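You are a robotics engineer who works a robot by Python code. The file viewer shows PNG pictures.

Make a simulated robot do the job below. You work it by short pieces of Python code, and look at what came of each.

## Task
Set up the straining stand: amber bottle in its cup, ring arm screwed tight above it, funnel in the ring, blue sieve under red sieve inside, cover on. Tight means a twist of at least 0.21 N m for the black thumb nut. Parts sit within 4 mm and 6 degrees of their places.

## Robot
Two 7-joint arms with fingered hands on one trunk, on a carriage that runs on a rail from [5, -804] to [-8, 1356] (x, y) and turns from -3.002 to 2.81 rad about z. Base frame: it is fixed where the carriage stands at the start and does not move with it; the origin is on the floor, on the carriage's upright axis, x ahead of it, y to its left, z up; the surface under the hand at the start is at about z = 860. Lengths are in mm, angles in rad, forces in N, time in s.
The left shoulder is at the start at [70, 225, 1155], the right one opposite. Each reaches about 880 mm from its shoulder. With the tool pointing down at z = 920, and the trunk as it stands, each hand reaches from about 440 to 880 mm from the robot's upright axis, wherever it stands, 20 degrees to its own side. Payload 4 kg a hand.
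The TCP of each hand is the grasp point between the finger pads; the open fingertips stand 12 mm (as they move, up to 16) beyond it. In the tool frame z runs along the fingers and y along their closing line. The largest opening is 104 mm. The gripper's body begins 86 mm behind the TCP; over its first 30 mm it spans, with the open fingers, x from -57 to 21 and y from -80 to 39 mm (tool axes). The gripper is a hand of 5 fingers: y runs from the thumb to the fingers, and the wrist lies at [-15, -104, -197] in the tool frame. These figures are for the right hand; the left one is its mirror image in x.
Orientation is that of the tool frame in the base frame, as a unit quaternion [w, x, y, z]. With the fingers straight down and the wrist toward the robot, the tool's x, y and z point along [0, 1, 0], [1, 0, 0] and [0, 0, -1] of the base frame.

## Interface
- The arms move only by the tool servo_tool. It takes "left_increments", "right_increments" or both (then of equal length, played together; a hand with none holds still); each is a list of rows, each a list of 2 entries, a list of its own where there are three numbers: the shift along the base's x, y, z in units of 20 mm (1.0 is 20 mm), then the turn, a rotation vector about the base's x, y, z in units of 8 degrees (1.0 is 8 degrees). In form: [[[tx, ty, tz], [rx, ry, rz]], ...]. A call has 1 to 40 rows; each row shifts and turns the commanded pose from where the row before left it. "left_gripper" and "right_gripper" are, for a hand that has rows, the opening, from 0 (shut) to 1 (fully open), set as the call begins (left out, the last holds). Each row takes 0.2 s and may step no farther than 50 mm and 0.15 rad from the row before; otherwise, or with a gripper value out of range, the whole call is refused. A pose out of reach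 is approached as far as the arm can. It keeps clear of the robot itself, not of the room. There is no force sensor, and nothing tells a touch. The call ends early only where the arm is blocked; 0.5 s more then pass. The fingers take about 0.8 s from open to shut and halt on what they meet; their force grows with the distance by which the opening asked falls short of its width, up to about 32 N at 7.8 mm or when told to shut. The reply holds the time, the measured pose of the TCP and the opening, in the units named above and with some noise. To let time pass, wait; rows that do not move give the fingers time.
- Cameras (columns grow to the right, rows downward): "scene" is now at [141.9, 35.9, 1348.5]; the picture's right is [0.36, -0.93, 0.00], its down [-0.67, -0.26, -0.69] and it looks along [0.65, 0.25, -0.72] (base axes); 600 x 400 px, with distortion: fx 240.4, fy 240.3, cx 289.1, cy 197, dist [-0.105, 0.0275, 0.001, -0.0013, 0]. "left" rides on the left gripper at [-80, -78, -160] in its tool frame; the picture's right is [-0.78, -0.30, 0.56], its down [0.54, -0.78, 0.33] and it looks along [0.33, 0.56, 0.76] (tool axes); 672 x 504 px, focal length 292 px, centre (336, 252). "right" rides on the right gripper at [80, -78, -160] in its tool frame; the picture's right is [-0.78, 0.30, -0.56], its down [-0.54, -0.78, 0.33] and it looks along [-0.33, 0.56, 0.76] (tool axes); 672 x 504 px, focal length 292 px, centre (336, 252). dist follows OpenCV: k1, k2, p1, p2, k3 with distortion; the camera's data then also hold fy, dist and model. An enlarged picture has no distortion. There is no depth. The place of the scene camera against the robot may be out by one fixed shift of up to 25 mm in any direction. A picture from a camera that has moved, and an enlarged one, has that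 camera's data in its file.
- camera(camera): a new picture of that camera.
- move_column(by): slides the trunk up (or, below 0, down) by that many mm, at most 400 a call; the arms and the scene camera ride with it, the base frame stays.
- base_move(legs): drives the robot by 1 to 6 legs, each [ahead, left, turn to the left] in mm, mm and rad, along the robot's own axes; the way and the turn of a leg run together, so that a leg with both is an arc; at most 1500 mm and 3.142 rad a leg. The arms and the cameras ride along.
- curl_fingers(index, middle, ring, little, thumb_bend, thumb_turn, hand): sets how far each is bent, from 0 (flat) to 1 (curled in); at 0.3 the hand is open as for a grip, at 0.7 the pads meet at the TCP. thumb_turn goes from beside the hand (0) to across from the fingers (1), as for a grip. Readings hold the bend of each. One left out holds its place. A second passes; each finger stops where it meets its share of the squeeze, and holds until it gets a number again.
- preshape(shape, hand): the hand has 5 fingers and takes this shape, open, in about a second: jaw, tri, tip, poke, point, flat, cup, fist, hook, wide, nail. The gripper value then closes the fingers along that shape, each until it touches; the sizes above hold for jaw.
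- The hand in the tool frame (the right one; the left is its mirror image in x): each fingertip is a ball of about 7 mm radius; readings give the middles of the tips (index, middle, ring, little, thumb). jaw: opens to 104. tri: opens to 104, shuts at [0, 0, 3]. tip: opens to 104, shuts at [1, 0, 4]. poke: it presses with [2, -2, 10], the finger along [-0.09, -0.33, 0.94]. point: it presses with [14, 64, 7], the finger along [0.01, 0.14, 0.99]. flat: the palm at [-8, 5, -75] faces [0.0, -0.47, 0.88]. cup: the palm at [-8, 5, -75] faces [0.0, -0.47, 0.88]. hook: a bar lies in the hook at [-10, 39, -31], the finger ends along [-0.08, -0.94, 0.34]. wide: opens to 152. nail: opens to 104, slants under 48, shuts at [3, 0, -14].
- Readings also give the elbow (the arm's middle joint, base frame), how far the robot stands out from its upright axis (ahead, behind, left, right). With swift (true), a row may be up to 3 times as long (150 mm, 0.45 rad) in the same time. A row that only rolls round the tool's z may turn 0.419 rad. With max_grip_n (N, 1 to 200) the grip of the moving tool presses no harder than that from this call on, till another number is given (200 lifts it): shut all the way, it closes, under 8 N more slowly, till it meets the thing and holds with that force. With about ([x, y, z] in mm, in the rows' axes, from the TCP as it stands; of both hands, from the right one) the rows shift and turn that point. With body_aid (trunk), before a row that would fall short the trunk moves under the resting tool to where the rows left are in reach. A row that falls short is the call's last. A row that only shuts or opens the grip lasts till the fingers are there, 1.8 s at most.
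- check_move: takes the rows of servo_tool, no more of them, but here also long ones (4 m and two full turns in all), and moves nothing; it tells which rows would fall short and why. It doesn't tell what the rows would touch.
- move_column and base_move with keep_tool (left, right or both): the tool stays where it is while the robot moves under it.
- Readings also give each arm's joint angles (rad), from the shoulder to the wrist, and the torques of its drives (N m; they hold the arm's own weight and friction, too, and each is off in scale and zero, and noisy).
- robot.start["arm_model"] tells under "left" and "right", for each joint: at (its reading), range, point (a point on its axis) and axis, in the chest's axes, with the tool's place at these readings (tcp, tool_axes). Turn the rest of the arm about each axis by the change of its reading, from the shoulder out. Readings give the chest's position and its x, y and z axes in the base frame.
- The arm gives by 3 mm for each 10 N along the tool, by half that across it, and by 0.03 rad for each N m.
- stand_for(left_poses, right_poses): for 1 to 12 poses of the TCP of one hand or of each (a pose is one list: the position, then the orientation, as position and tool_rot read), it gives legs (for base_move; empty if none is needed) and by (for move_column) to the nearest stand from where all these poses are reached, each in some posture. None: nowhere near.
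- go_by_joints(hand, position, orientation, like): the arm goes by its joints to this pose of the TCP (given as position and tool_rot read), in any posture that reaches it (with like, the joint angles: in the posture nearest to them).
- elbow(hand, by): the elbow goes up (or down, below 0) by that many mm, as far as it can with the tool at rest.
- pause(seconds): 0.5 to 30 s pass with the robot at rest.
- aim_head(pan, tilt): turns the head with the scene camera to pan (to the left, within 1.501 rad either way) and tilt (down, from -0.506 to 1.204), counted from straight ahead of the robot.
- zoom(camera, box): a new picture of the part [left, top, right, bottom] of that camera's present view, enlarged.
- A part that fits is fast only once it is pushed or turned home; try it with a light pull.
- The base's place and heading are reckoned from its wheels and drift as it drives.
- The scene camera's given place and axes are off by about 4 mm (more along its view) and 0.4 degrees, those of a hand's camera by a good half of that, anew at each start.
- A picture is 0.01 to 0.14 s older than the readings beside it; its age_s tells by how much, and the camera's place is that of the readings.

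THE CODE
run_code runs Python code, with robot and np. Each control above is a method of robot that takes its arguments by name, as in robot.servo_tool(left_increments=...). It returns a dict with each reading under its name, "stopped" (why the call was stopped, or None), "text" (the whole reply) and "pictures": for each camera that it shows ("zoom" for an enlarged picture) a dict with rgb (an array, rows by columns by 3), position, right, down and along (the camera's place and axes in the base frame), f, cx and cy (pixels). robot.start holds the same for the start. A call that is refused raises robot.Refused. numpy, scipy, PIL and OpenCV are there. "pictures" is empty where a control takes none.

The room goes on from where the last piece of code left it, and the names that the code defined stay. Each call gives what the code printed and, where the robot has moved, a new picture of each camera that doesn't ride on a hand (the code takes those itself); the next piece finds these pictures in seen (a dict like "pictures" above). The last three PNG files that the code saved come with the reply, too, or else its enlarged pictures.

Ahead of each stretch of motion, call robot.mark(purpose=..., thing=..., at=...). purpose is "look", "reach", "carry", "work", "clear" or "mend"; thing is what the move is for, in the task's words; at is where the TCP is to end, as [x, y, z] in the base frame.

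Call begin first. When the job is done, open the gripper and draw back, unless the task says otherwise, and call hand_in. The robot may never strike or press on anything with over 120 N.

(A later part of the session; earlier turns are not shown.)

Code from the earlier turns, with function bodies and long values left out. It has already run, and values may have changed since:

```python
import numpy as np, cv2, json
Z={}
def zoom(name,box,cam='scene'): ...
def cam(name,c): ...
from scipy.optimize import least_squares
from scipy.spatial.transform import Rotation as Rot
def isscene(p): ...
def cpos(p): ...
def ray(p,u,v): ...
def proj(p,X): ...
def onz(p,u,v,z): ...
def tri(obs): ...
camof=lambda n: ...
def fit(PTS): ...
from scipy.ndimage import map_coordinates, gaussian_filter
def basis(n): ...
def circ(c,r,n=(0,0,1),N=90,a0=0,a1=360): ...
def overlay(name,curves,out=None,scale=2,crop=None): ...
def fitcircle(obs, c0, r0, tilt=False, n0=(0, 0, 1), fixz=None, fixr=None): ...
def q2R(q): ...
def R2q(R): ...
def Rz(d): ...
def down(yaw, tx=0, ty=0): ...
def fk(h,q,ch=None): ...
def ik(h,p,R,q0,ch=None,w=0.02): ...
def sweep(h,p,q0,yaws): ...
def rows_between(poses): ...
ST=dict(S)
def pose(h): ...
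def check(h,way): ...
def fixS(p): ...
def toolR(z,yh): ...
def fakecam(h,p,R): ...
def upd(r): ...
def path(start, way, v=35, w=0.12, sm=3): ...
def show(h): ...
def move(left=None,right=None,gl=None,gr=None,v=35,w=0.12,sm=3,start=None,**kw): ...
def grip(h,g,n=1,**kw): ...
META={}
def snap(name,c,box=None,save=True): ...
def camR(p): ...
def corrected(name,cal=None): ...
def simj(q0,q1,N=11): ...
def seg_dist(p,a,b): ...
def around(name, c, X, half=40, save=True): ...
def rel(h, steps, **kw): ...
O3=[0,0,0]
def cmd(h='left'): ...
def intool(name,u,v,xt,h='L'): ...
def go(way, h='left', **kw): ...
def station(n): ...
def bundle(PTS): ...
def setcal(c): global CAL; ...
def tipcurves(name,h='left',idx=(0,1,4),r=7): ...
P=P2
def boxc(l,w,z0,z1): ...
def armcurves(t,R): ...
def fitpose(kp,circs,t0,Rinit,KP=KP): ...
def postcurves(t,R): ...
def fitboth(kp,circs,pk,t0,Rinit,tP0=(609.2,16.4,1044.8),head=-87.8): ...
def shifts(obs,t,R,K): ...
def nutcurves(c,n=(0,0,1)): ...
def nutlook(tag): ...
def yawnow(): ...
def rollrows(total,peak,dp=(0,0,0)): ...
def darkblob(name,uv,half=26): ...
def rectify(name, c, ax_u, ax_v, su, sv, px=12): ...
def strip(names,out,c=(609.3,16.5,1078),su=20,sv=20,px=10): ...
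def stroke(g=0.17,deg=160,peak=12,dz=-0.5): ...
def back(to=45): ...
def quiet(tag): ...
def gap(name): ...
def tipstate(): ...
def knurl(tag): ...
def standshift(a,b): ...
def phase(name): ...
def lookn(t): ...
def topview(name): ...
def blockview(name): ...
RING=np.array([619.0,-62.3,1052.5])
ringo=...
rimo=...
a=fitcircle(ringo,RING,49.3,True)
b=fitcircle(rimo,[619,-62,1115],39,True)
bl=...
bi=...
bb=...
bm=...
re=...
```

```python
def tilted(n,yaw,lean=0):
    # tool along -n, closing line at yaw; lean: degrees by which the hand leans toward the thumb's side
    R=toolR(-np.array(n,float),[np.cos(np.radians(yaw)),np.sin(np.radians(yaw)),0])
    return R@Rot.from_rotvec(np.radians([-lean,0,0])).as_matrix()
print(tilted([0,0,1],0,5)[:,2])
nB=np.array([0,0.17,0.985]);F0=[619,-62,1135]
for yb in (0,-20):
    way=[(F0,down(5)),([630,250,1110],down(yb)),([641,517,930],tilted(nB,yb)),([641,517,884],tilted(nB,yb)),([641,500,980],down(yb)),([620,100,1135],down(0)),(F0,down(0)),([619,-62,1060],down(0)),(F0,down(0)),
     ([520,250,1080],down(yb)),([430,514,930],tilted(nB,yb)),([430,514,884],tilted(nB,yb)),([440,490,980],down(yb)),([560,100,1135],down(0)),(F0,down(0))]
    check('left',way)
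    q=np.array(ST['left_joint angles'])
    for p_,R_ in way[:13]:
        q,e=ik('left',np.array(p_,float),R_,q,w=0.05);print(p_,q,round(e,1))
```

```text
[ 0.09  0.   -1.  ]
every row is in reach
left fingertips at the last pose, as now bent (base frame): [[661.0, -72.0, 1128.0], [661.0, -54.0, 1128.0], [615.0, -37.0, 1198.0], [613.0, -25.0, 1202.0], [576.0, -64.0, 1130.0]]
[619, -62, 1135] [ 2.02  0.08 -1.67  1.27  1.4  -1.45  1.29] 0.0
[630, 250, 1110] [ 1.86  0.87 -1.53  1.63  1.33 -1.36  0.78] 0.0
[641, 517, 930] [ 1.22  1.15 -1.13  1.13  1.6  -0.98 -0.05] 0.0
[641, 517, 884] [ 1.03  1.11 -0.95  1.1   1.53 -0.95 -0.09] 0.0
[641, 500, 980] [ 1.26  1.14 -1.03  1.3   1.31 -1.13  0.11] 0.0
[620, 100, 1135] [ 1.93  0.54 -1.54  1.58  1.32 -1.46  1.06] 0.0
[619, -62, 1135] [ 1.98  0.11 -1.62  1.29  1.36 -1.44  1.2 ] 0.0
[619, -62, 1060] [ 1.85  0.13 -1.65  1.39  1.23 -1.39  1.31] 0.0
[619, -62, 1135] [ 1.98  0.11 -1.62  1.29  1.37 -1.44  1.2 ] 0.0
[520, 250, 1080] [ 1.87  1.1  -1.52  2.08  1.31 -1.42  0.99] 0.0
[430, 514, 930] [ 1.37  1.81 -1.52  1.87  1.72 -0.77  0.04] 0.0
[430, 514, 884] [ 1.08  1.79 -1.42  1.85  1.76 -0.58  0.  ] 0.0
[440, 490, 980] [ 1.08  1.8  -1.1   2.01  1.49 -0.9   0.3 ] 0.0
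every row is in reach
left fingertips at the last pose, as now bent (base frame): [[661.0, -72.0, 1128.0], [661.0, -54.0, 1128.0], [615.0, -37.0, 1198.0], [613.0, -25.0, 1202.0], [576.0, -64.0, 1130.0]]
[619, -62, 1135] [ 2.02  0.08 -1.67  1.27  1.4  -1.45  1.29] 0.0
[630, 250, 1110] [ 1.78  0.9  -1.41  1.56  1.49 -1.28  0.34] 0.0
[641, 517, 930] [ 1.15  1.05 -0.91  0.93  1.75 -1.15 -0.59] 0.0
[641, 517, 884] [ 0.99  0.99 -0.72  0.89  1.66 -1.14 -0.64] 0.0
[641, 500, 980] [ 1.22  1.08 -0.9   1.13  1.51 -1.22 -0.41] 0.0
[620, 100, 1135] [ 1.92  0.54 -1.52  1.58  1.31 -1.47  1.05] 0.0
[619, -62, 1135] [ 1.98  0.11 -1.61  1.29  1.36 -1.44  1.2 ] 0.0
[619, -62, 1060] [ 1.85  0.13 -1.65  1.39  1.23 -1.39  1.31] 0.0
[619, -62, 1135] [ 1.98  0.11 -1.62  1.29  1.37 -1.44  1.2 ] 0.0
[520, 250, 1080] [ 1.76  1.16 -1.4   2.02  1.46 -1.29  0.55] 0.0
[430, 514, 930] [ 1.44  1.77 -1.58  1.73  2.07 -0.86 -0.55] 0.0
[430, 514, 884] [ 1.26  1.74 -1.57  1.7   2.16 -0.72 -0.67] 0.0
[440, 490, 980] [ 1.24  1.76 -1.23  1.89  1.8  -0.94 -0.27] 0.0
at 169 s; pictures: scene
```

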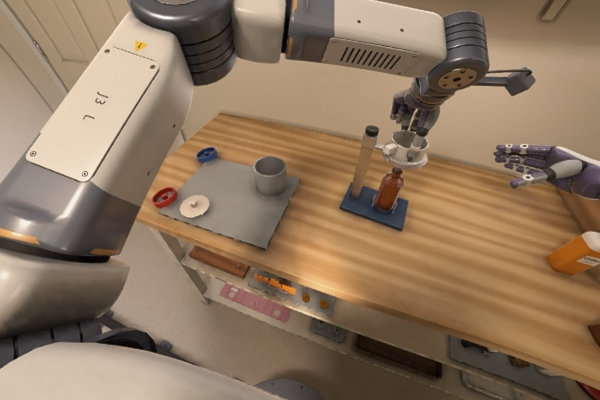

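```python
robot.mark(purpose='clear',thing='funnel',at=[619,-62,1125])
rel('left',[(O3,O3,2),([0,0,8],O3,1),([0,0,30],O3,2),([0,0,8],O3,1)],left_gripper=0.95)
robot.mark(purpose='reach',thing='blue sieve',at=[641.5,516.5,882])
r=upd(robot.preshape(shape='tip',hand='left'));print(ST['left_fingertips'],ST['left_bend'])
KB=P['blue'].copy()
go([([622,40,1135],down(0)),([632,300,1080],down(-5),40),(KB+nB*80,tilted(nB,-5,4),35),(KB+nB*35,tilted(nB,-5,4),20)],gl=0.2)
print(ST['left_fingertips'],ST['left_bend'],cmd())
around('L57','left',KB+[0,0,10],70);around('S57','scene',KB+[0,0,35],34);around('R57','right',KB+[0,0,70],42);
around('S57b','scene',[619,-55,1050],40,save=False);around('R57b','right',[619,-62,1050],70,save=False);
```

```text
left [ 619.   -64.3 1126.8] yaw 4.9 z [0.001, 0.001, -1.0] w 96.0 q [2.105, 0.065, -1.827, 1.29, 1.517, -1.339, 1.321] t 171.8
tq [18.28, 2.46, 5.22, -1.36, -0.84, 0.15, 0.19]
[[-1.0, 57.2, 2.8], [9.2, -3.1, -42.2], [25.6, -6.5, -54.1], [36.2, -8.6, -62.4], [0.0, -60.0, 0.9]] [0.31, 0.9, 0.95, 0.96, 0.28, 0.97]
left [640.2 522.5 916.1] yaw -4.2 z [0.07, -0.179, -0.981] w 19.8 q [1.613, 1.197, -1.822, 1.127, 2.056, -0.707, -0.311] t 177.8
[[-0.4, 16.7, 4.0], [8.5, -4.0, -46.6], [24.7, -7.0, -55.8], [36.2, -8.6, -62.4], [-0.4, -19.1, 3.0]] [0.61, 0.93, 0.95, 0.96, 0.62, 1.0] [641.59 522.77 916.77]
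at 178 s; pictures: scene, L57.png, S57.png, R57.png
```

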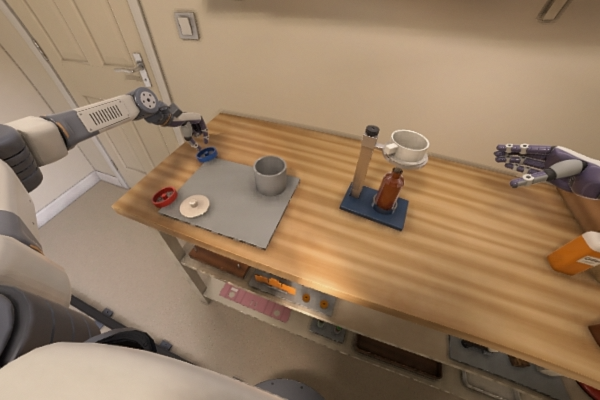

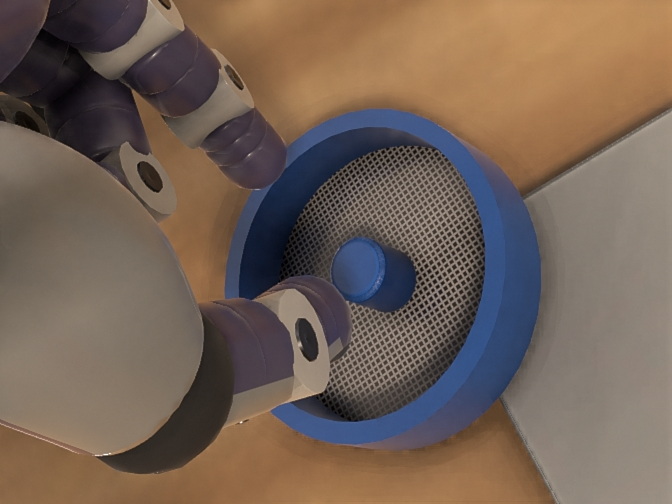

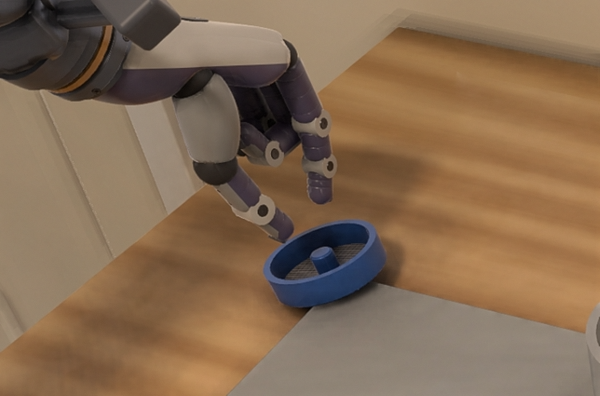

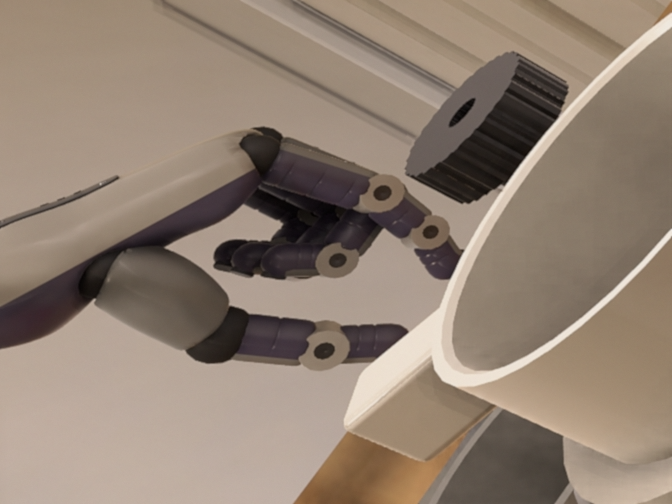

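```python
for lab,u,v,x in [('idx dip',430,233,-8),('idx pip',383,193,-8),('idx dip back',445,220,0),('idx pip back',395,175,0),('thumb ip',324,350,-9),('thumb ip back',322,372,0),('thumb mcp',218,335,0),('thumb mcp back',210,363,0),('mid dip',338,261,1),('mid dip low',357,270,8),('mid pip low',380,225,8)]:
    print(lab,intool('R57',u,v,x))
obs={'L57':[(225,290),(245,205),(300,135),(380,109),(450,135),(490,190),(505,262),(490,335),(440,405),(345,445),(290,428)],'S57':[(263,268),(290,240),(350,220),(377,234),(350,262),(290,282)],'L2b':[(160,200),(175,90),(195,380),(295,459),(375,405),(414,240),(400,125)],'Ld':[(162,415),(236,313),(283,380),(212,485),(262,452)]}
bl=fitcircle(obs,KB,35,True,n0=nB)
bl1=fitcircle({'L57':obs['L57']},KB,35,True,n0=nB,fixr=bl[1])
kb,e=tri([('L57',356,266),('S57',321,253),('L2b',280,206),('Ld',224,399)]);print(kb,e,'over rim',(kb-bl[0])@bl[2])
print(onz('L57',356,266,kb[2]))
bi=fitcircle({'L57':[(239,280),(300,155),(380,127),(450,162),(485,255),(465,340),(360,421)]},KB,31,n0=bl[2],fixz=bl[0][2])
nb=bl[2]
overlay('L57',[circ(bl[0],bl[1],nb),circ(bl[0]-17*nb,bl[1],nb),circ(bl[0]-15*nb,bi[1],nb),circ(kb,6.8,nb),circ(bl[0]-15*nb,6.8,nb)],scale=1.5)
```

```text
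idx dip [ -8.   24.5 -10. ]
idx pip [ -8.   32.2 -33.8]
idx dip back [ 0.  31.5 -7.1]
idx pip back [  0.   40.5 -33.3]
thumb ip [ -9.  -30.1 -18. ]
thumb ip back [  0.  -38.3 -12.9]
thumb mcp [  0.  -37.8 -52.2]
thumb mcp back [  0.  -48.  -48.6]
mid dip [  1.    2.1 -32. ]
mid dip low [  8.    1.4 -23.3]
mid pip low [  8.   20.6 -26.1]
c [640.36 516.19 886.71] r 35.14 n [0.02 0.24 0.97] tilt 13.8 rms 1.02
c [640.69 516.75 885.17] r 35.14 n [-0.    0.24  0.97] tilt 13.6 rms 0.18
[641.45 516.28 883.86] [0.43 0.71 0.73 0.29] over rim -2.730265781870443
[641.08 515.97 883.86]
c [639.95 516.42 886.71] r 30.93 n [0.02 0.24 0.97] tilt 13.8 rms 0.18
at 178 s; pictures: ov_L57.png
```

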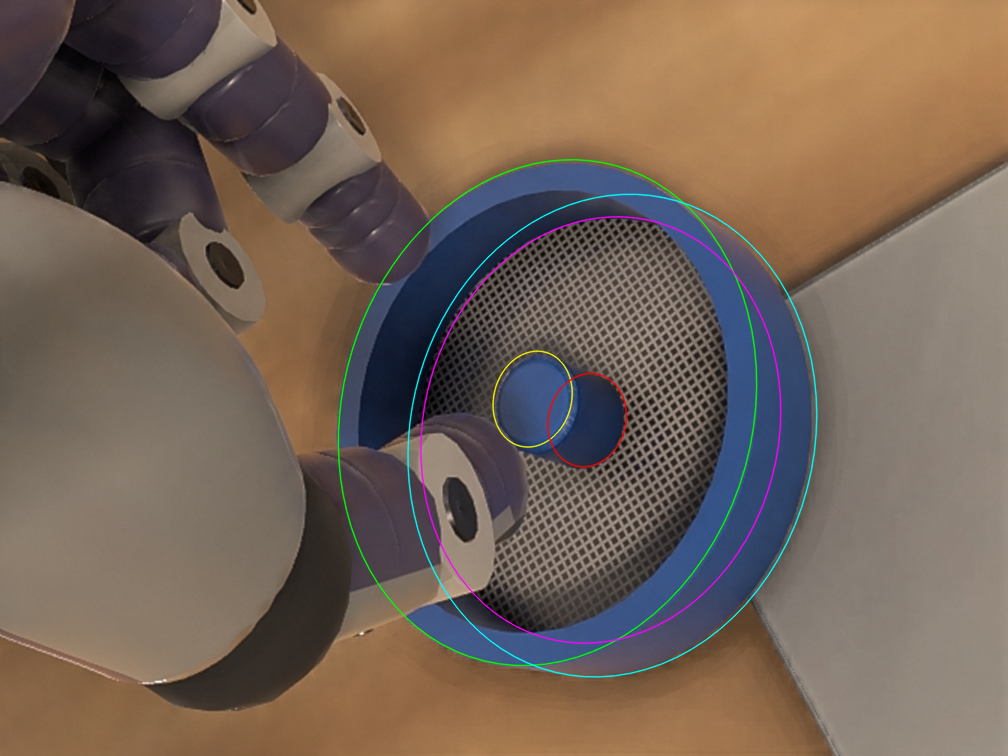

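```python
nB=np.array([0.0,0.237,0.9715]);CB=np.array([641.0,516.5,885.2])
RB=tilted(nB,-5,0)
go([(CB+nB*16+[0.6,0,0],RB,12),(CB-nB*1.5+[0.6,0,0],RB,7)],sm=1.5)
print(cmd(),'wanted',CB-nB*1.5)
around('L58','left',CB,70);around('S58','scene',CB+[0,0,20],34);
```

```text
left [641.7 514.8 884.1] yaw -4.8 z [-0.0, -0.237, -0.971] w 19.8 q [1.511, 1.129, -1.778, 1.005, 2.171, -0.764, -0.394] t 179.3
[641.18 516.26 883.48] wanted [641.   516.14 883.74]
at 179 s; pictures: scene, L58.png, S58.png
```

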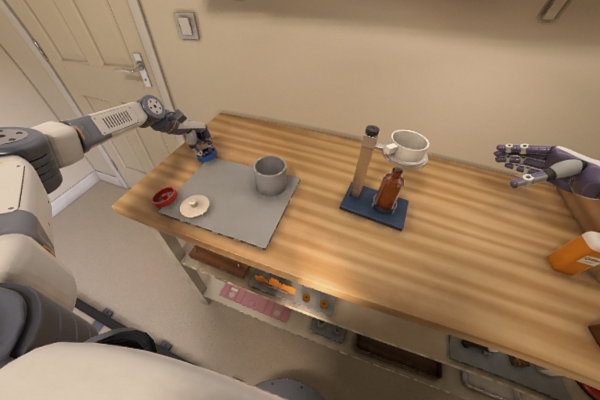

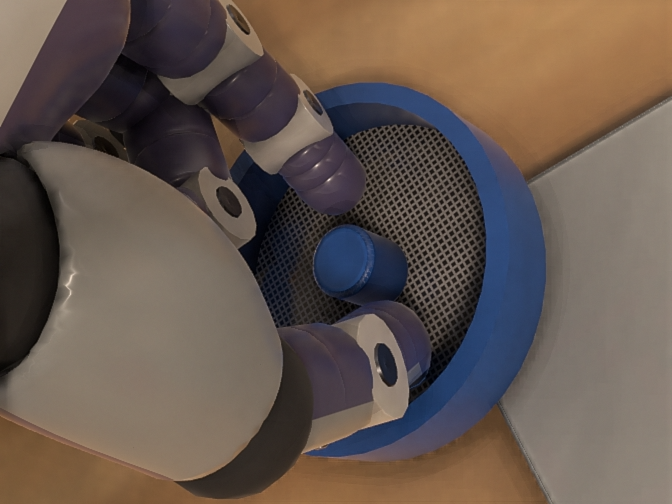

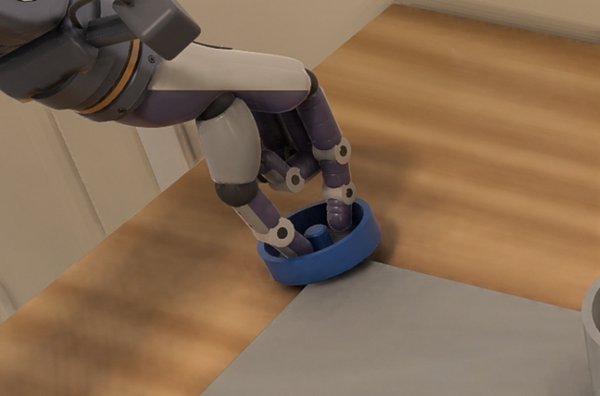

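```python
def ontool(name,u,v,zt):
    p,R=META[name]['L'];o,d=ray(name,u,v);o=R.T@(o-p);d=R.T@d;return o+d*(zt-o[2])/d[2]
p,R=pose('left')
k,e=tri([('L58',340,259),('S58',315,230)]);print(R.T@(k-p),e,ontool('L58',340,259,0))
b=fitcircle({'L58':[(325,92),(375,82),(440,105),(485,165),(503,245),(490,330),(440,410),(350,452)]},CB,35,True,n0=nB,fixr=35.14);print('rim in hand',R.T@(b[0]-p),R.T@b[2])
dx=ontool('L58',340,259,0)[0]
if abs(dx)>1.2: rel('left',[(R[:,0]*dx*0.8,O3,1)])
grip('left',0,max_grip_n=8)
around('L59','left',CB,70);
```

```text
[ 0.96 -1.85 -1.49] [0.76 0.76] [ 2.08 -1.79  0.  ]
c [641.5  516.84 880.03] r 35.14 n [-0.01  0.34  0.94] tilt 20.1 rms 0.06
rim in hand [ 2.92 -0.46  3.47] [ 0.11 -0.02 -0.99]
left [640.7 516.6 883.9] yaw -4.8 z [-0.0, -0.237, -0.971] w 19.8 q [1.511, 1.129, -1.777, 1.004, 2.171, -0.766, -0.396] t 179.7
tq [14.15, 0.86, 6.41, 0.43, 0.39, 0.58, 0.2]
left [640.9 517.2 882.5] yaw -4.8 z [-0.0, -0.237, -0.971] w 11.4 q [1.51, 1.129, -1.777, 1.002, 2.173, -0.764, -0.398] t 181.1
[[-2.1, 10.3, 4.5], [9.0, -3.5, -53.3], [24.2, -7.3, -60.8], [36.9, -7.0, -66.9], [-0.1, -12.5, 2.0]] [0.67, 0.97, 0.99, 1.0, 0.65, 1.0]
at 181 s; pictures: scene, L59.png
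```

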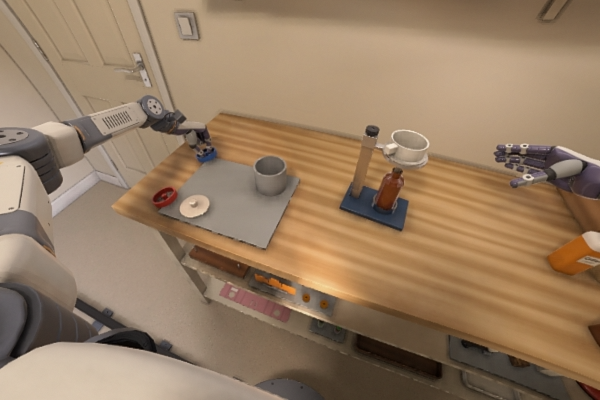

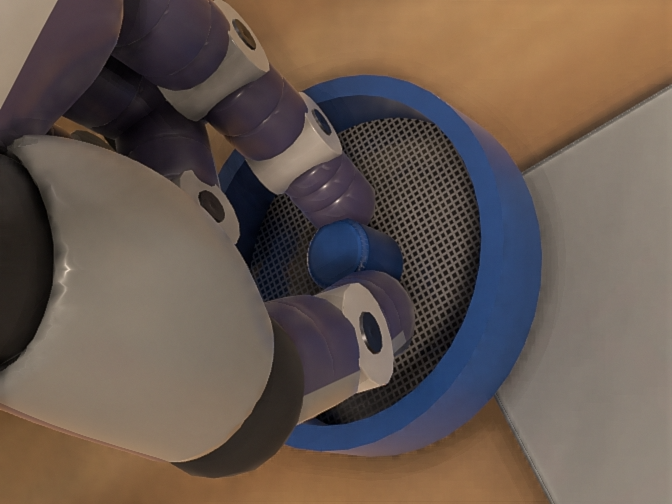

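```python
robot.mark(purpose='carry',thing='blue sieve',at=[619,-62,1066])
c=cmd()
go([(c+[0,2,22],RB,12),([638,470,1010],down(-5),30),([628,160,1135],down(0)),([619,-62,1135],down(0),30),([619,-62,1110],down(0),14)],w=0.08)
print(ST['left_fingertips'],cmd())
around('L60','left',[619,-62,1095],90);around('S60','scene',[619,-62,1085],34);around('R60','right',[619,-62,1090],60);
```

```text
left [ 618.4  -61.7 1110.8] yaw -0.3 z [0.0, 0.006, -1.0] w 9.9 q [2.096, 0.093, -1.854, 1.335, 1.518, -1.26, 1.264] t 187.2
[[-1.0, 11.1, 4.4], [9.0, -2.5, -58.7], [25.4, -5.8, -66.6], [37.3, -5.7, -70.5], [-0.3, -13.2, 3.7]] [ 619.14  -62.09 1110.18]
at 187 s; pictures: scene, L60.png, S60.png, R60.png
```

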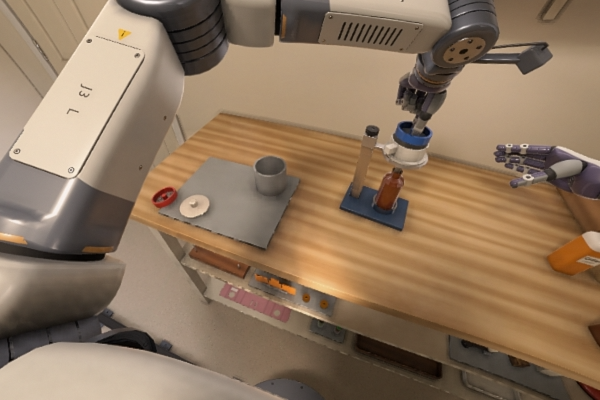

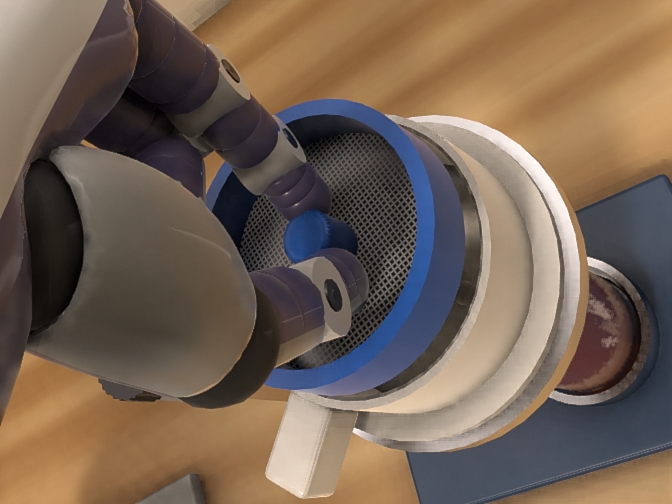

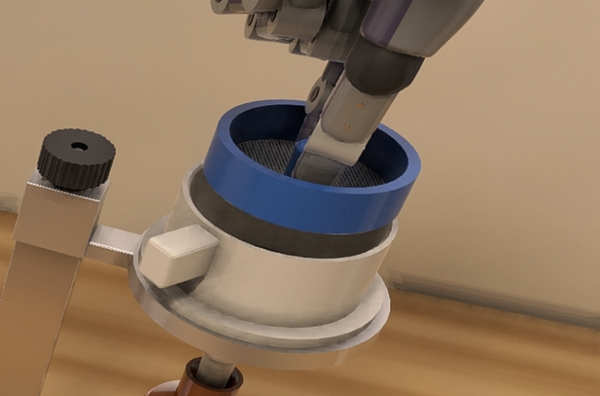

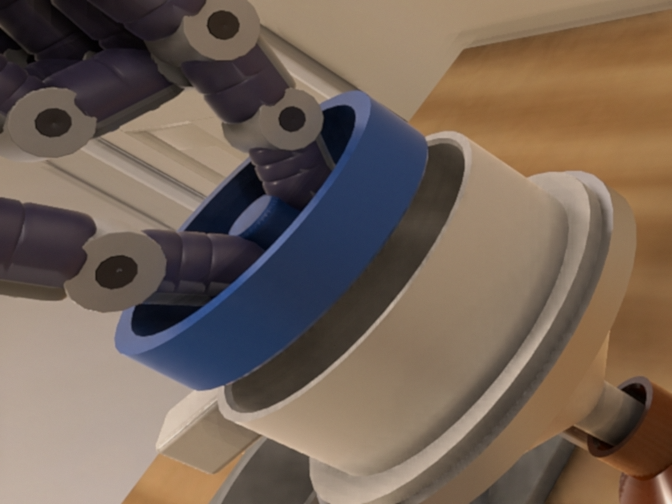

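```python
def snap_pts(name,pts,curve,rng=3.0):
    # moves hand-picked points to the strongest edge across the curve
    im=gaussian_filter(Z[name]['rgb'].astype(float),(0.8,0.8,0));uv=proj(name,curve);out=[]
    for q in pts:
        i=min(np.linalg.norm(uv-q,axis=1).argmin(),len(uv)-2);t=uv[i+1]-uv[i];t/=np.linalg.norm(t);n=np.array([-t[1],t[0]])
        s=np.linspace(-rng-1,rng+1,int(8*rng)+9);prof=0
        for k in(-2,0,2):
            P_=np.array(q)+k*t+s[:,None]*n;prof=prof+np.stack([map_coordinates(im[...,c],[P_[:,1],P_[:,0]],order=1) for c in range(3)],1)
        g=np.linalg.norm(np.gradient(prof,axis=0),axis=1);g[np.abs(s)>rng]=0
        out.append(np.array(q)+s[g.argmax()]*n)
    return out
def cres(name,curve,pts,sh=0):
    uv=proj(name,curve)+sh;r=[]
    for q in pts:
        i=min(np.linalg.norm(uv-q,axis=1).argmin(),len(uv)-2);e=uv[i+1]-uv[i];e/=np.linalg.norm(e)
        r.append((q[0]-uv[i,0])*e[1]-(q[1]-uv[i,1])*e[0])
    return r
FUN=np.array([619.3,-62.5,1086.7]);FR=38.9;FN=np.array([0,0,1.])
def relfit(fun,parts,c0,show_=True,freefun=False):
    # fun: {pic:pts on the funnel's outer rim}; parts: [(depth under the top, radius, pic, pts)]
    pics=sorted(set(fun)|{p[2] for p in parts})
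    fun={k:snap_pts(k,v,circ(FUN,FR,FN,N=361)) for k,v in fun.items()}
    parts=[(d,r,k,snap_pts(k,v,circ(np.array(c0)-[0,0,d],r,N=361))) for d,r,k,v in parts]
    def res(x):
        n=np.array([x[3],x[4],1]);n/=np.linalg.norm(n);sh=dict(zip(pics,x[7:].reshape(-1,2)));r=[]
        fn=FN+[x[5],x[6],0]
        for k,v in fun.items(): r+=cres(k,circ(FUN,FR,fn,N=361),v,sh[k])
        for d,rad,k,v in parts: r+=cres(k,circ(x[:3]-d*n,rad,n,N=361),v,sh[k])
        return np.r_[r,x[7:]/10,x[5:7]/0.01]
    s=least_squares(res,np.r_[c0,0,0,0,0,np.zeros(2*len(pics))],loss='soft_l1',x_scale=np.r_[1,1,1,.02,.02,.02,.02,np.ones(2*len(pics))*4],diff_step=None)
    x=s.x;n=np.array([x[3],x[4],1]);n/=np.linalg.norm(n);sh=dict(zip(pics,x[7:].reshape(-1,2)))
    print('top centre rel. funnel',x[:3]-FUN,'n',n.round(3).tolist(),'funnel tilt',x[5:7].round(3).tolist(),{k:v.round(1).tolist() for k,v in sh.items()},'res',s.fun.round(1))
    if show_:
        for k in pics:
            q=dict(Z[k]);q['cx']+=sh[k][0];q['cy']+=sh[k][1]
            overlay(q,[circ(FUN,FR,FN+[x[5],x[6],0])]+[circ(x[:3]-d*n,rad,n) for d,rad in sorted({p[:2] for p in parts})],'ov_'+k,scale=1.5)
    return x[:3],n
fun={'L60':[(420,126),(460,165),(487,220),(489,280),(465,345),(420,390),(350,411)],'S60':[(182,188),(190,212),(230,244),(290,259),(350,260),(385,245),(398,226)],'R60':[(219,400),(240,421),(300,390),(370,330),(430,250),(468,175),(462,135),(440,132)]}
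parts=[(0,35.14,'L60',[(225,162),(290,108),(335,98),(390,121),(425,170),(435,225),(420,290),(370,362),(300,389)]),(16.7,35.14,'L60',[(455,185),(465,240),(450,300),(405,365),(350,394)]),
(0,35.14,'S60',[(218,125),(245,102),(280,99),(400,132),(421,163),(400,188),(340,194),(260,173)]),(16.7,35.14,'S60',[(205,175),(240,208),(290,229),(340,234),(380,228)]),
(0,35.14,'R60',[(116,335),(130,356),(200,322),(290,235),(355,150),(368,100),(350,91),(215,187)]),(16.7,35.14,'R60',[(205,389),(270,358),(350,285),(410,205),(428,152)])]
sc,sn=relfit(fun,parts,[619,-62,1112])
```

```text
top centre rel. funnel [-0.81 -0.98 25.25] n [0.034, -0.007, 0.999] funnel tilt [0.002, 0.009] {'L60': [-3.3, -2.6], 'R60': [-7.4, 7.2], 'S60': [-1.7, -1.2]} res [-0.6  7.3 -1.2 -0.8 -0.8  0.1 -0.3  0.6 -0.2 -7.9  0.8  1.1  3.4  0.5 -0.2 -4.8  1.2  0.1 -0.1 -0.2 -2.6 -0.3  0.4  0.1  0.  -0.4 -0.2 -0.3  0.1
 -0.1 -0.   0.5  1.2  1.8  0.6  0.   0.1  0.8  0.6  0.2 -0.3 -0.5 -0.4 -0.7  1.3  0.4  0.4 -0.1  0.6 -0.8 -4.  -0.3  0.2 -0.3 -0.7 -0.6  0.6  0.3
 -0.2  0.   0.3  0.6 -0.3 -0.3 -0.7  0.7 -0.2 -0.1  0.2  0.9]
at 187 s; pictures: ov_L60.png, ov_R60.png, ov_S60.png
```

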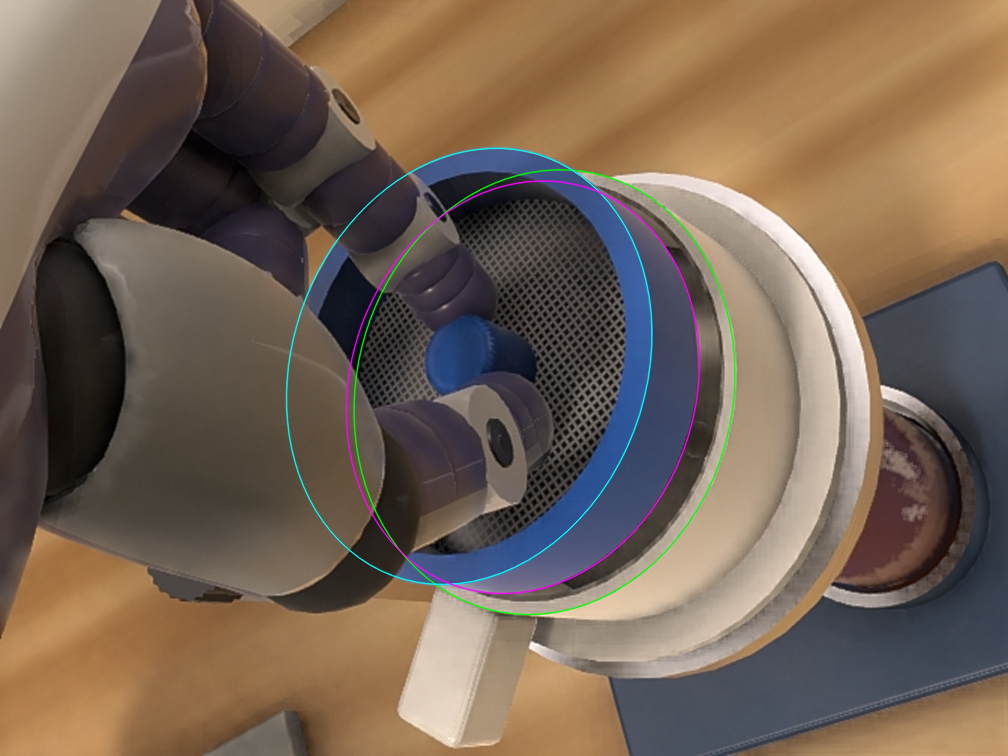

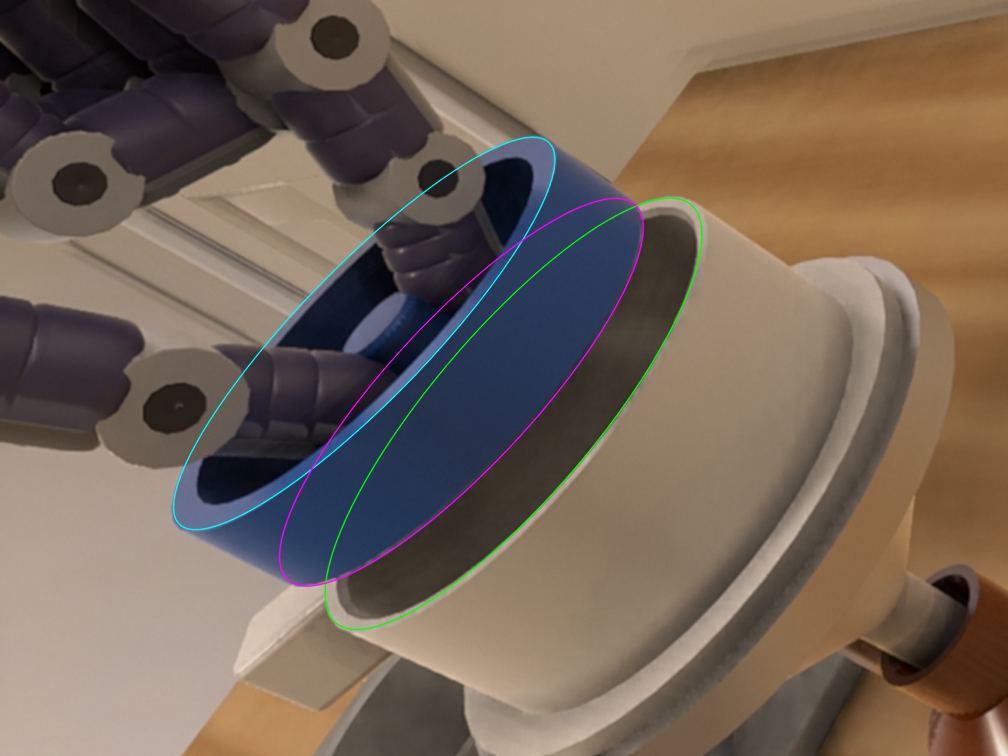

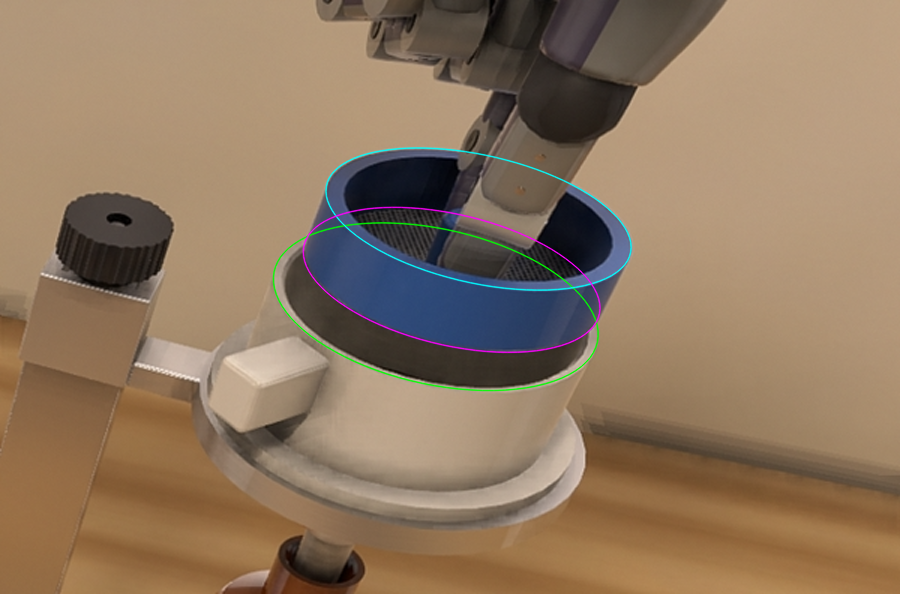

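```python
for lab,u,v,x in [('thumb ip',116,271,-9),('thumb ip back',105,311,-9),('idx dip',292,118,-8),('idx dip back',312,96,-8),('idx pip',222,24,-8),('idx pip back',248,-2,-8),('mid dip',52,122,1),('mid low',95,130,1)]:
    print(lab,intool('R60',u-0,v-0,x))
p,R=pose('left');print('sieve top in hand',R.T@(sc-p))
rel('left',[([0.9,1.0,-3],[-0.8,-1.7,0],2),([0,0,-14],O3,4)])
print(ST['left_fingertips'],cmd())
around('L61','left',[619,-62,1085],90);around('S61','scene',[619,-62,1085],34);around('R61','right',[619,-62,1090],60);
```

```text
thumb ip [ -9.  -24.8 -16.1]
thumb ip back [ -9.  -32.2 -12.8]
idx dip [-8.  19.  -8.3]
idx dip back [-8.  25.5 -7.9]
idx pip [ -8.   28.  -32.1]
idx pip back [ -8.   35.8 -31.7]
mid dip [  1.   -4.5 -41.6]
mid low [  1.   -1.9 -34.8]
sieve top in hand [-1.77  0.1  -1.16]
left [ 619.7  -60.1 1092.6] yaw 0.0 z [0.028, -0.008, -1.0] w 9.9 q [2.079, 0.112, -1.873, 1.396, 1.456, -1.223, 1.335] t 189.0
tq [18.0, 1.08, 5.32, -2.15, -0.9, 0.03, 0.18]
[[-1.0, 11.1, 4.4], [9.0, -2.5, -58.7], [25.4, -5.8, -66.6], [37.3, -5.7, -70.5], [-0.3, -13.2, 3.7]] [ 620.08  -61.   1092.89]
at 189 s; pictures: scene, L61.png, S61.png, R61.png
```

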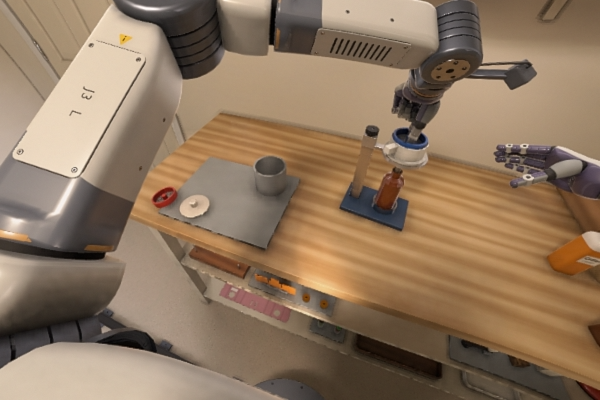

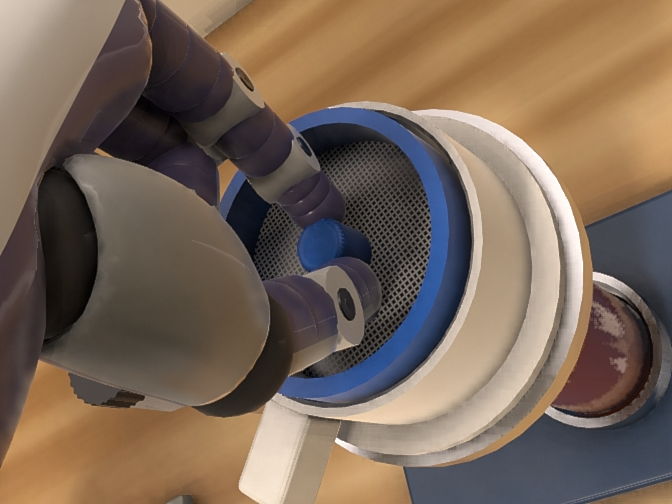

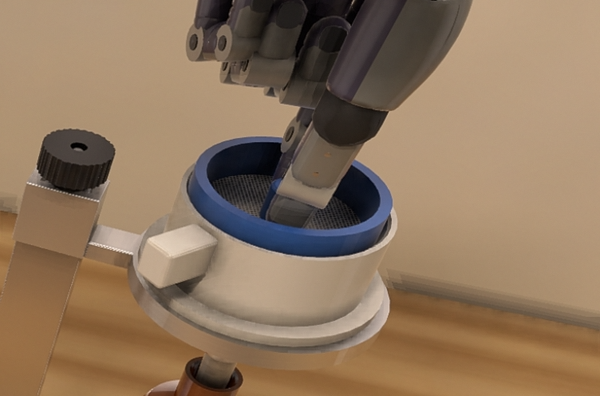

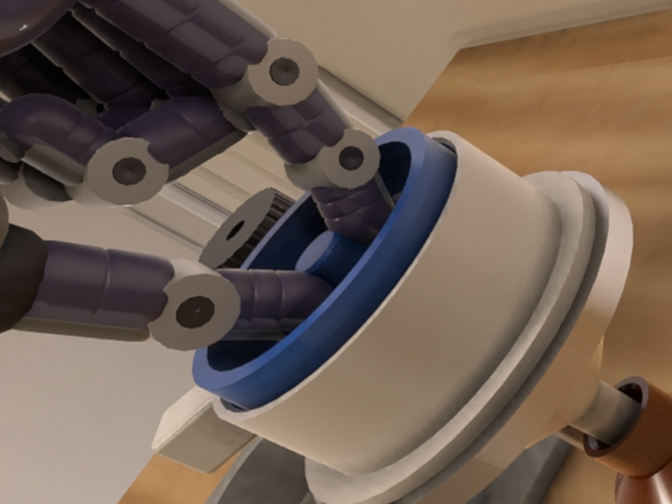

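```python
rel('left',[([0,-0.5,-3],O3,1),([0,0,-22],O3,5),([0,0,-4.5],O3,2)])
print(ST['left_fingertips'],cmd())
around('L62','left',[619,-62,1070],90);around('S62','scene',[619,-62,1085],34);around('R62','right',[619,-62,1090],60);
```

```text
left [ 620.1  -61.  1062.5] yaw 0.0 z [0.028, -0.008, -1.0] w 9.8 q [2.046, 0.105, -1.911, 1.424, 1.415, -1.183, 1.388] t 191.0
tq [17.96, 1.57, 5.65, -1.63, -0.84, 0.1, 0.19]
[[-1.0, 9.5, 3.6], [9.0, -2.5, -58.7], [25.4, -5.8, -66.6], [37.3, -5.7, -70.5], [1.2, -14.2, 3.1]] [ 620.41  -61.9  1063.42]
at 191 s; pictures: scene, L62.png, S62.png, R62.png
```

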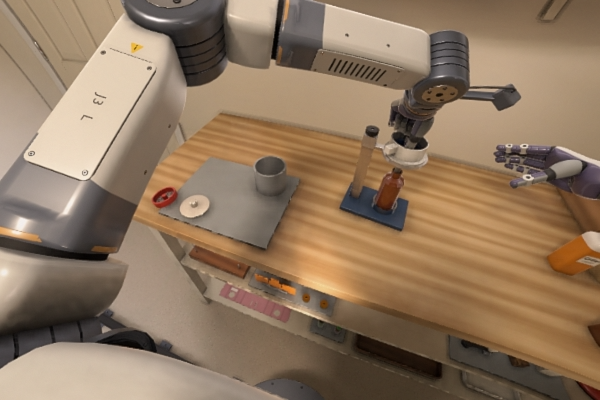

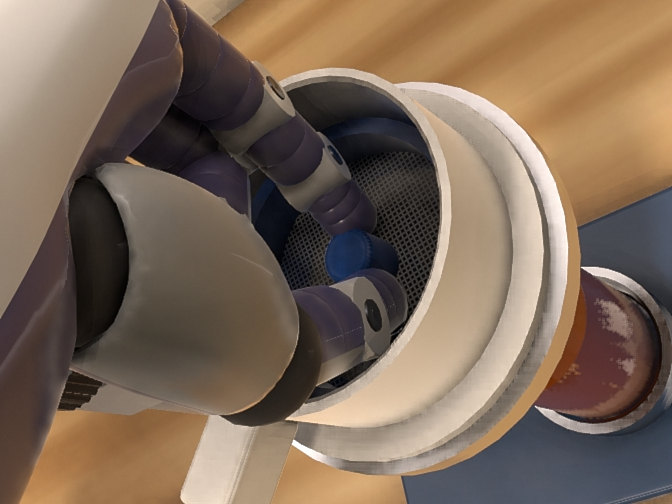

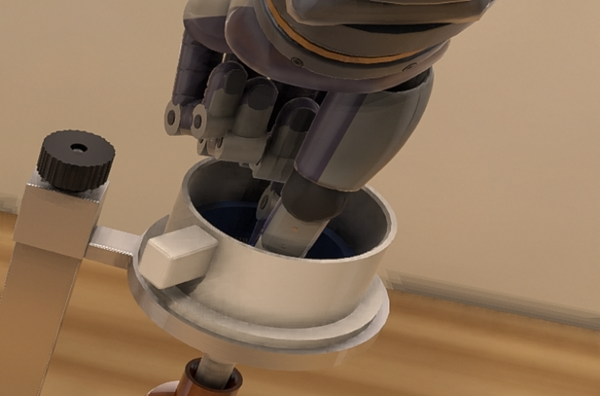

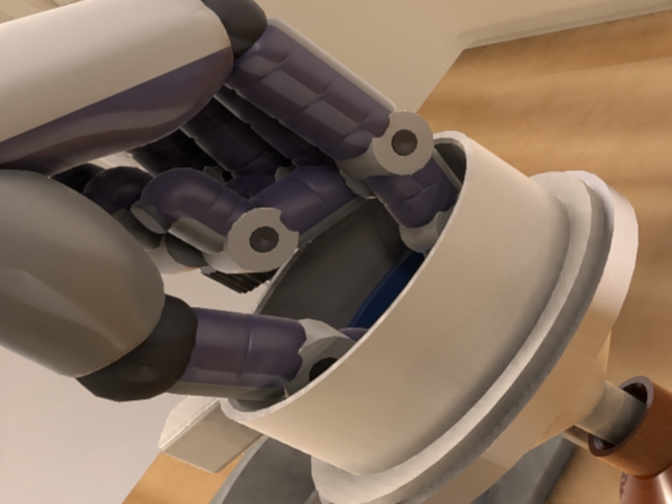

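```python
robot.mark(purpose='clear',thing='blue sieve',at=[620,-62,1125])
rel('left',[([0,0,-1],O3,1),(O3,O3,2)],left_gripper=0.145)
print(ST['left_fingertips'])
around('L63','left',[619,-62,1070],90);around('S63','scene',[619,-62,1085],34);around('R63','right',[619,-62,1090],60);
```

```text
left [ 619.   -61.1 1061.5] yaw 0.0 z [0.027, -0.007, -1.0] w 13.1 q [2.044, 0.108, -1.911, 1.429, 1.414, -1.183, 1.389] t 192.1
tq [18.43, 2.14, 5.77, -1.67, -0.77, 0.23, 0.25]
[[-1.0, 12.8, 3.5], [9.0, -2.5, -58.7], [24.3, -3.2, -65.9], [36.1, -6.0, -71.4], [1.3, -16.4, 2.7]]
at 192 s; pictures: scene, L63.png, S63.png, R63.png
```

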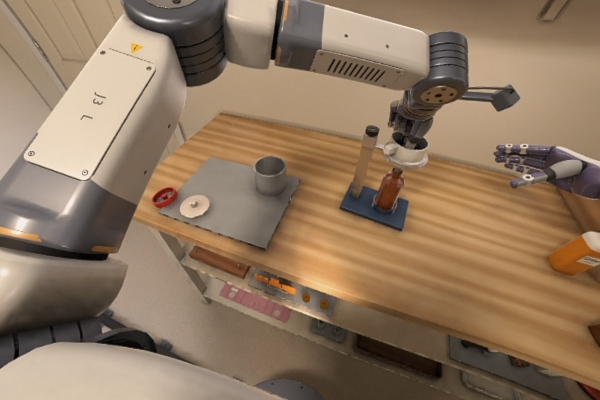

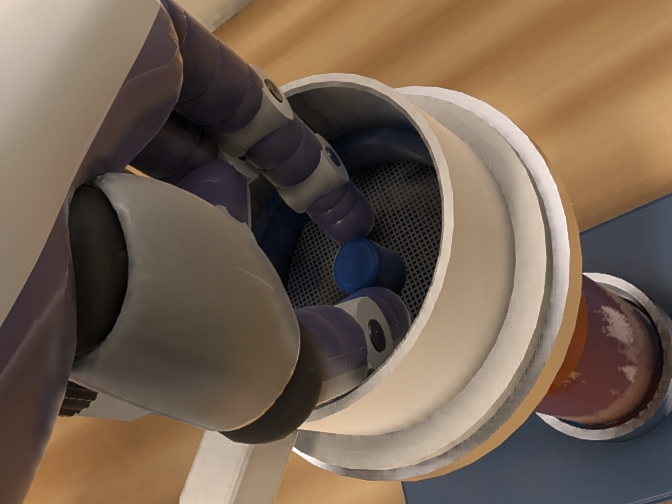

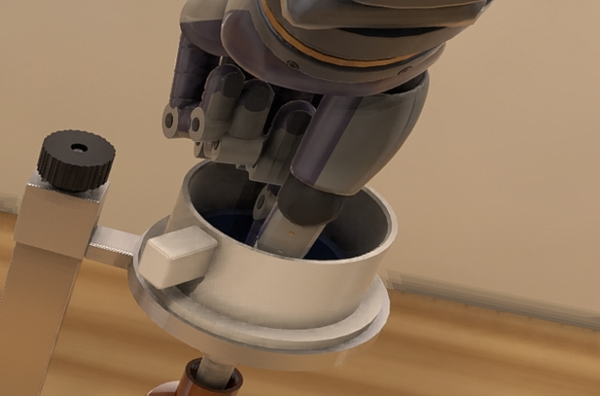

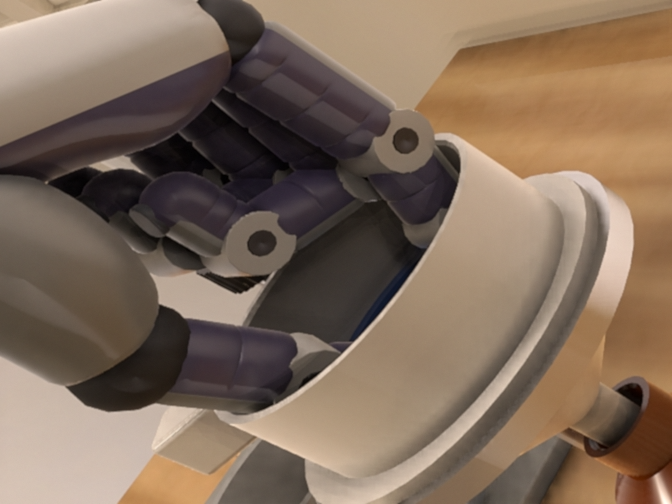

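```python
rel('left',[([0.9,0,3],O3,1),([0,0,24],O3,3),([0,0,36],O3,2)])
around('L64','left',[619,-62,1070],70);around('S64','scene',[619,-62,1070],34);around('R64','right',[619,-62,1070],60);
```

```text
left [ 620.3  -60.8 1124.7] yaw 0.0 z [0.027, -0.007, -1.0] w 13.8 q [2.119, 0.103, -1.843, 1.347, 1.508, -1.26, 1.276] t 193.8
tq [17.97, 1.57, 5.14, -2.13, -0.76, 0.29, 0.19]
at 194 s; pictures: scene, L64.png, S64.png, R64.png
```

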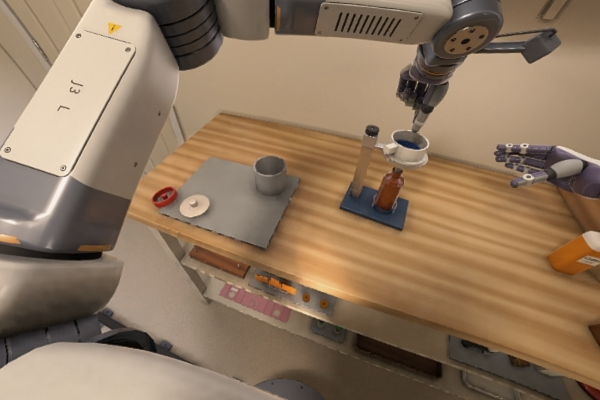

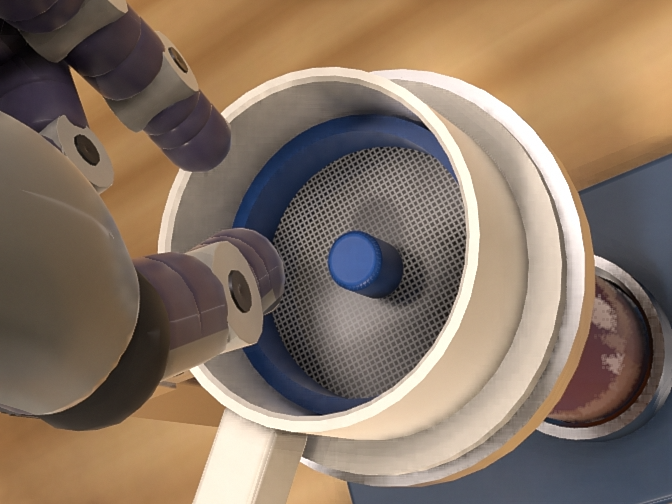

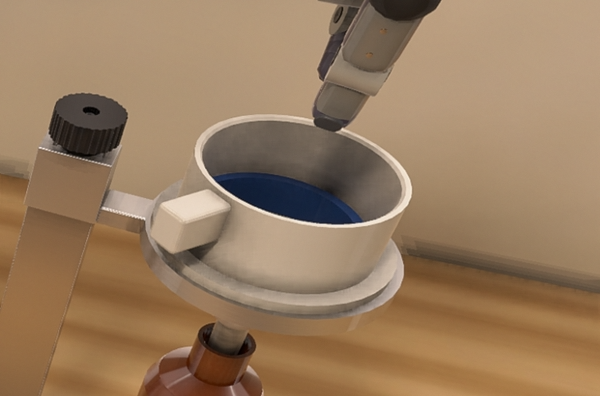

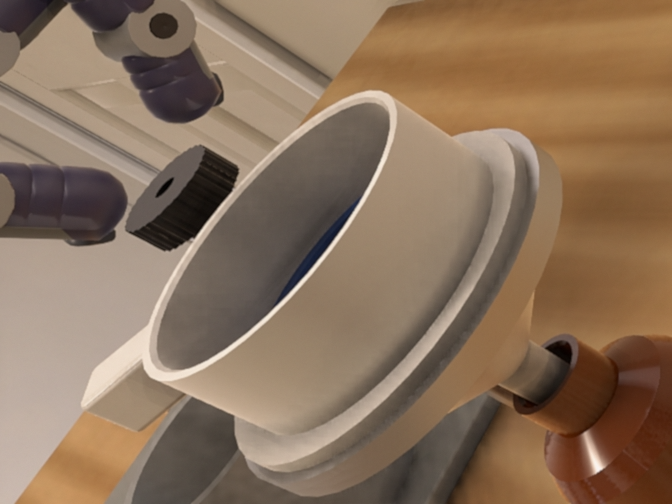

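```python
fun={'L64':[(159,245),(185,168),(260,88),(335,67),(410,90),(462,155),(480,240),(455,335),(390,408),(310,434),(230,410)],'S64':[(194,152),(215,124),(270,115),(370,141),(411,196),(385,222),(330,227),(240,203)],'R64':[(144,345),(163,378),(250,330),(340,232),(394,130),(380,91),(300,133),(185,265)]}
parts=[(0,35.14,'L64',[(235,220),(265,165),(320,122),(375,114),(420,124),(252,365),(300,408)]),(0,35.14,'S64',[(240,172),(290,178),(335,197),(355,213)]),(0,35.14,'R64',[(285,287),(315,246),(345,211)])]
sc,sn=relfit(fun,parts,[619,-62,1060],show_=False);print(ontool('L64',353,259,1124.7-1059))
CR=np.array([430.6,514.3,885.0]);RR=tilted(nB,-5,0)
way=[([600,30,1130],down(0)),([500,300,1060],down(-5),40),(CR+nB*80,RR,35),(CR+nB*33,RR,20)]
r=check('left',[w[:2] for w in way]+[(CR,RR),([440,480,980],down(-5)),([560,150,1125],down(0)),([619,-62,1135],down(0)),([619,-62,1075],down(0))])
if 'every row' in r['text']:
    robot.mark(purpose='reach',thing='red sieve',at=CR.tolist())
    go(way,gl=0.2);print(ST['left_fingertips'],cmd())
    around('L65','left',CR+[0,0,8],70);around('S65','scene',CR+[0,0,20],34);around('R65','right',CR+[0,0,20],42);
```

```text
top centre rel. funnel [  1.34   1.63 -24.76] n [0.024, -0.001, 1.0] funnel tilt [0.008, 0.025] {'L64': [3.7, 2.0], 'R64': [-2.4, 8.9], 'S64': [-2.3, -0.5]} res [-6.   2.  -2.7 -1.1 -0.1 -0.4 -0.8 -0.8  0.1 -2.3 -2.2  0.6 -0.9 -0.9  5.   0.4 -2.5  0.7  2.5 -0.4 -2.2  1.7  1.6 -0.3 -1.1  2.6  2.4  0.3 -0.5
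 -1.2  0.6 -5.4  0.  -5.4  1.   0.3  0.   0.1  0.4 -0.1 -0.5  0.4  0.2 -0.2  0.9 -0.2 -0.   0.8  2.5]
[ 0.01 -1.93 65.7 ]
every row is in reach
left fingertips at the last pose, as now bent (base frame): [[634.0, -64.0, 1072.0], [615.0, -53.0, 1122.0], [612.0, -37.0, 1130.0], [611.0, -25.0, 1137.0], [605.0, -63.0, 1072.0]]
left [430.3 522.1 916.4] yaw -4.7 z [0.005, -0.241, -0.971] w 22.7 q [2.215, 1.874, -2.194, 1.761, 1.735, -0.97, -0.166] t 198.7
[[-0.7, 17.8, 2.7], [8.3, -4.4, -46.7], [24.9, -7.4, -55.5], [36.6, -7.8, -61.8], [-0.4, -18.2, 3.0]] [430.17 522.17 916.86]
at 199 s; pictures: scene, L65.png, S65.png, R65.png
```

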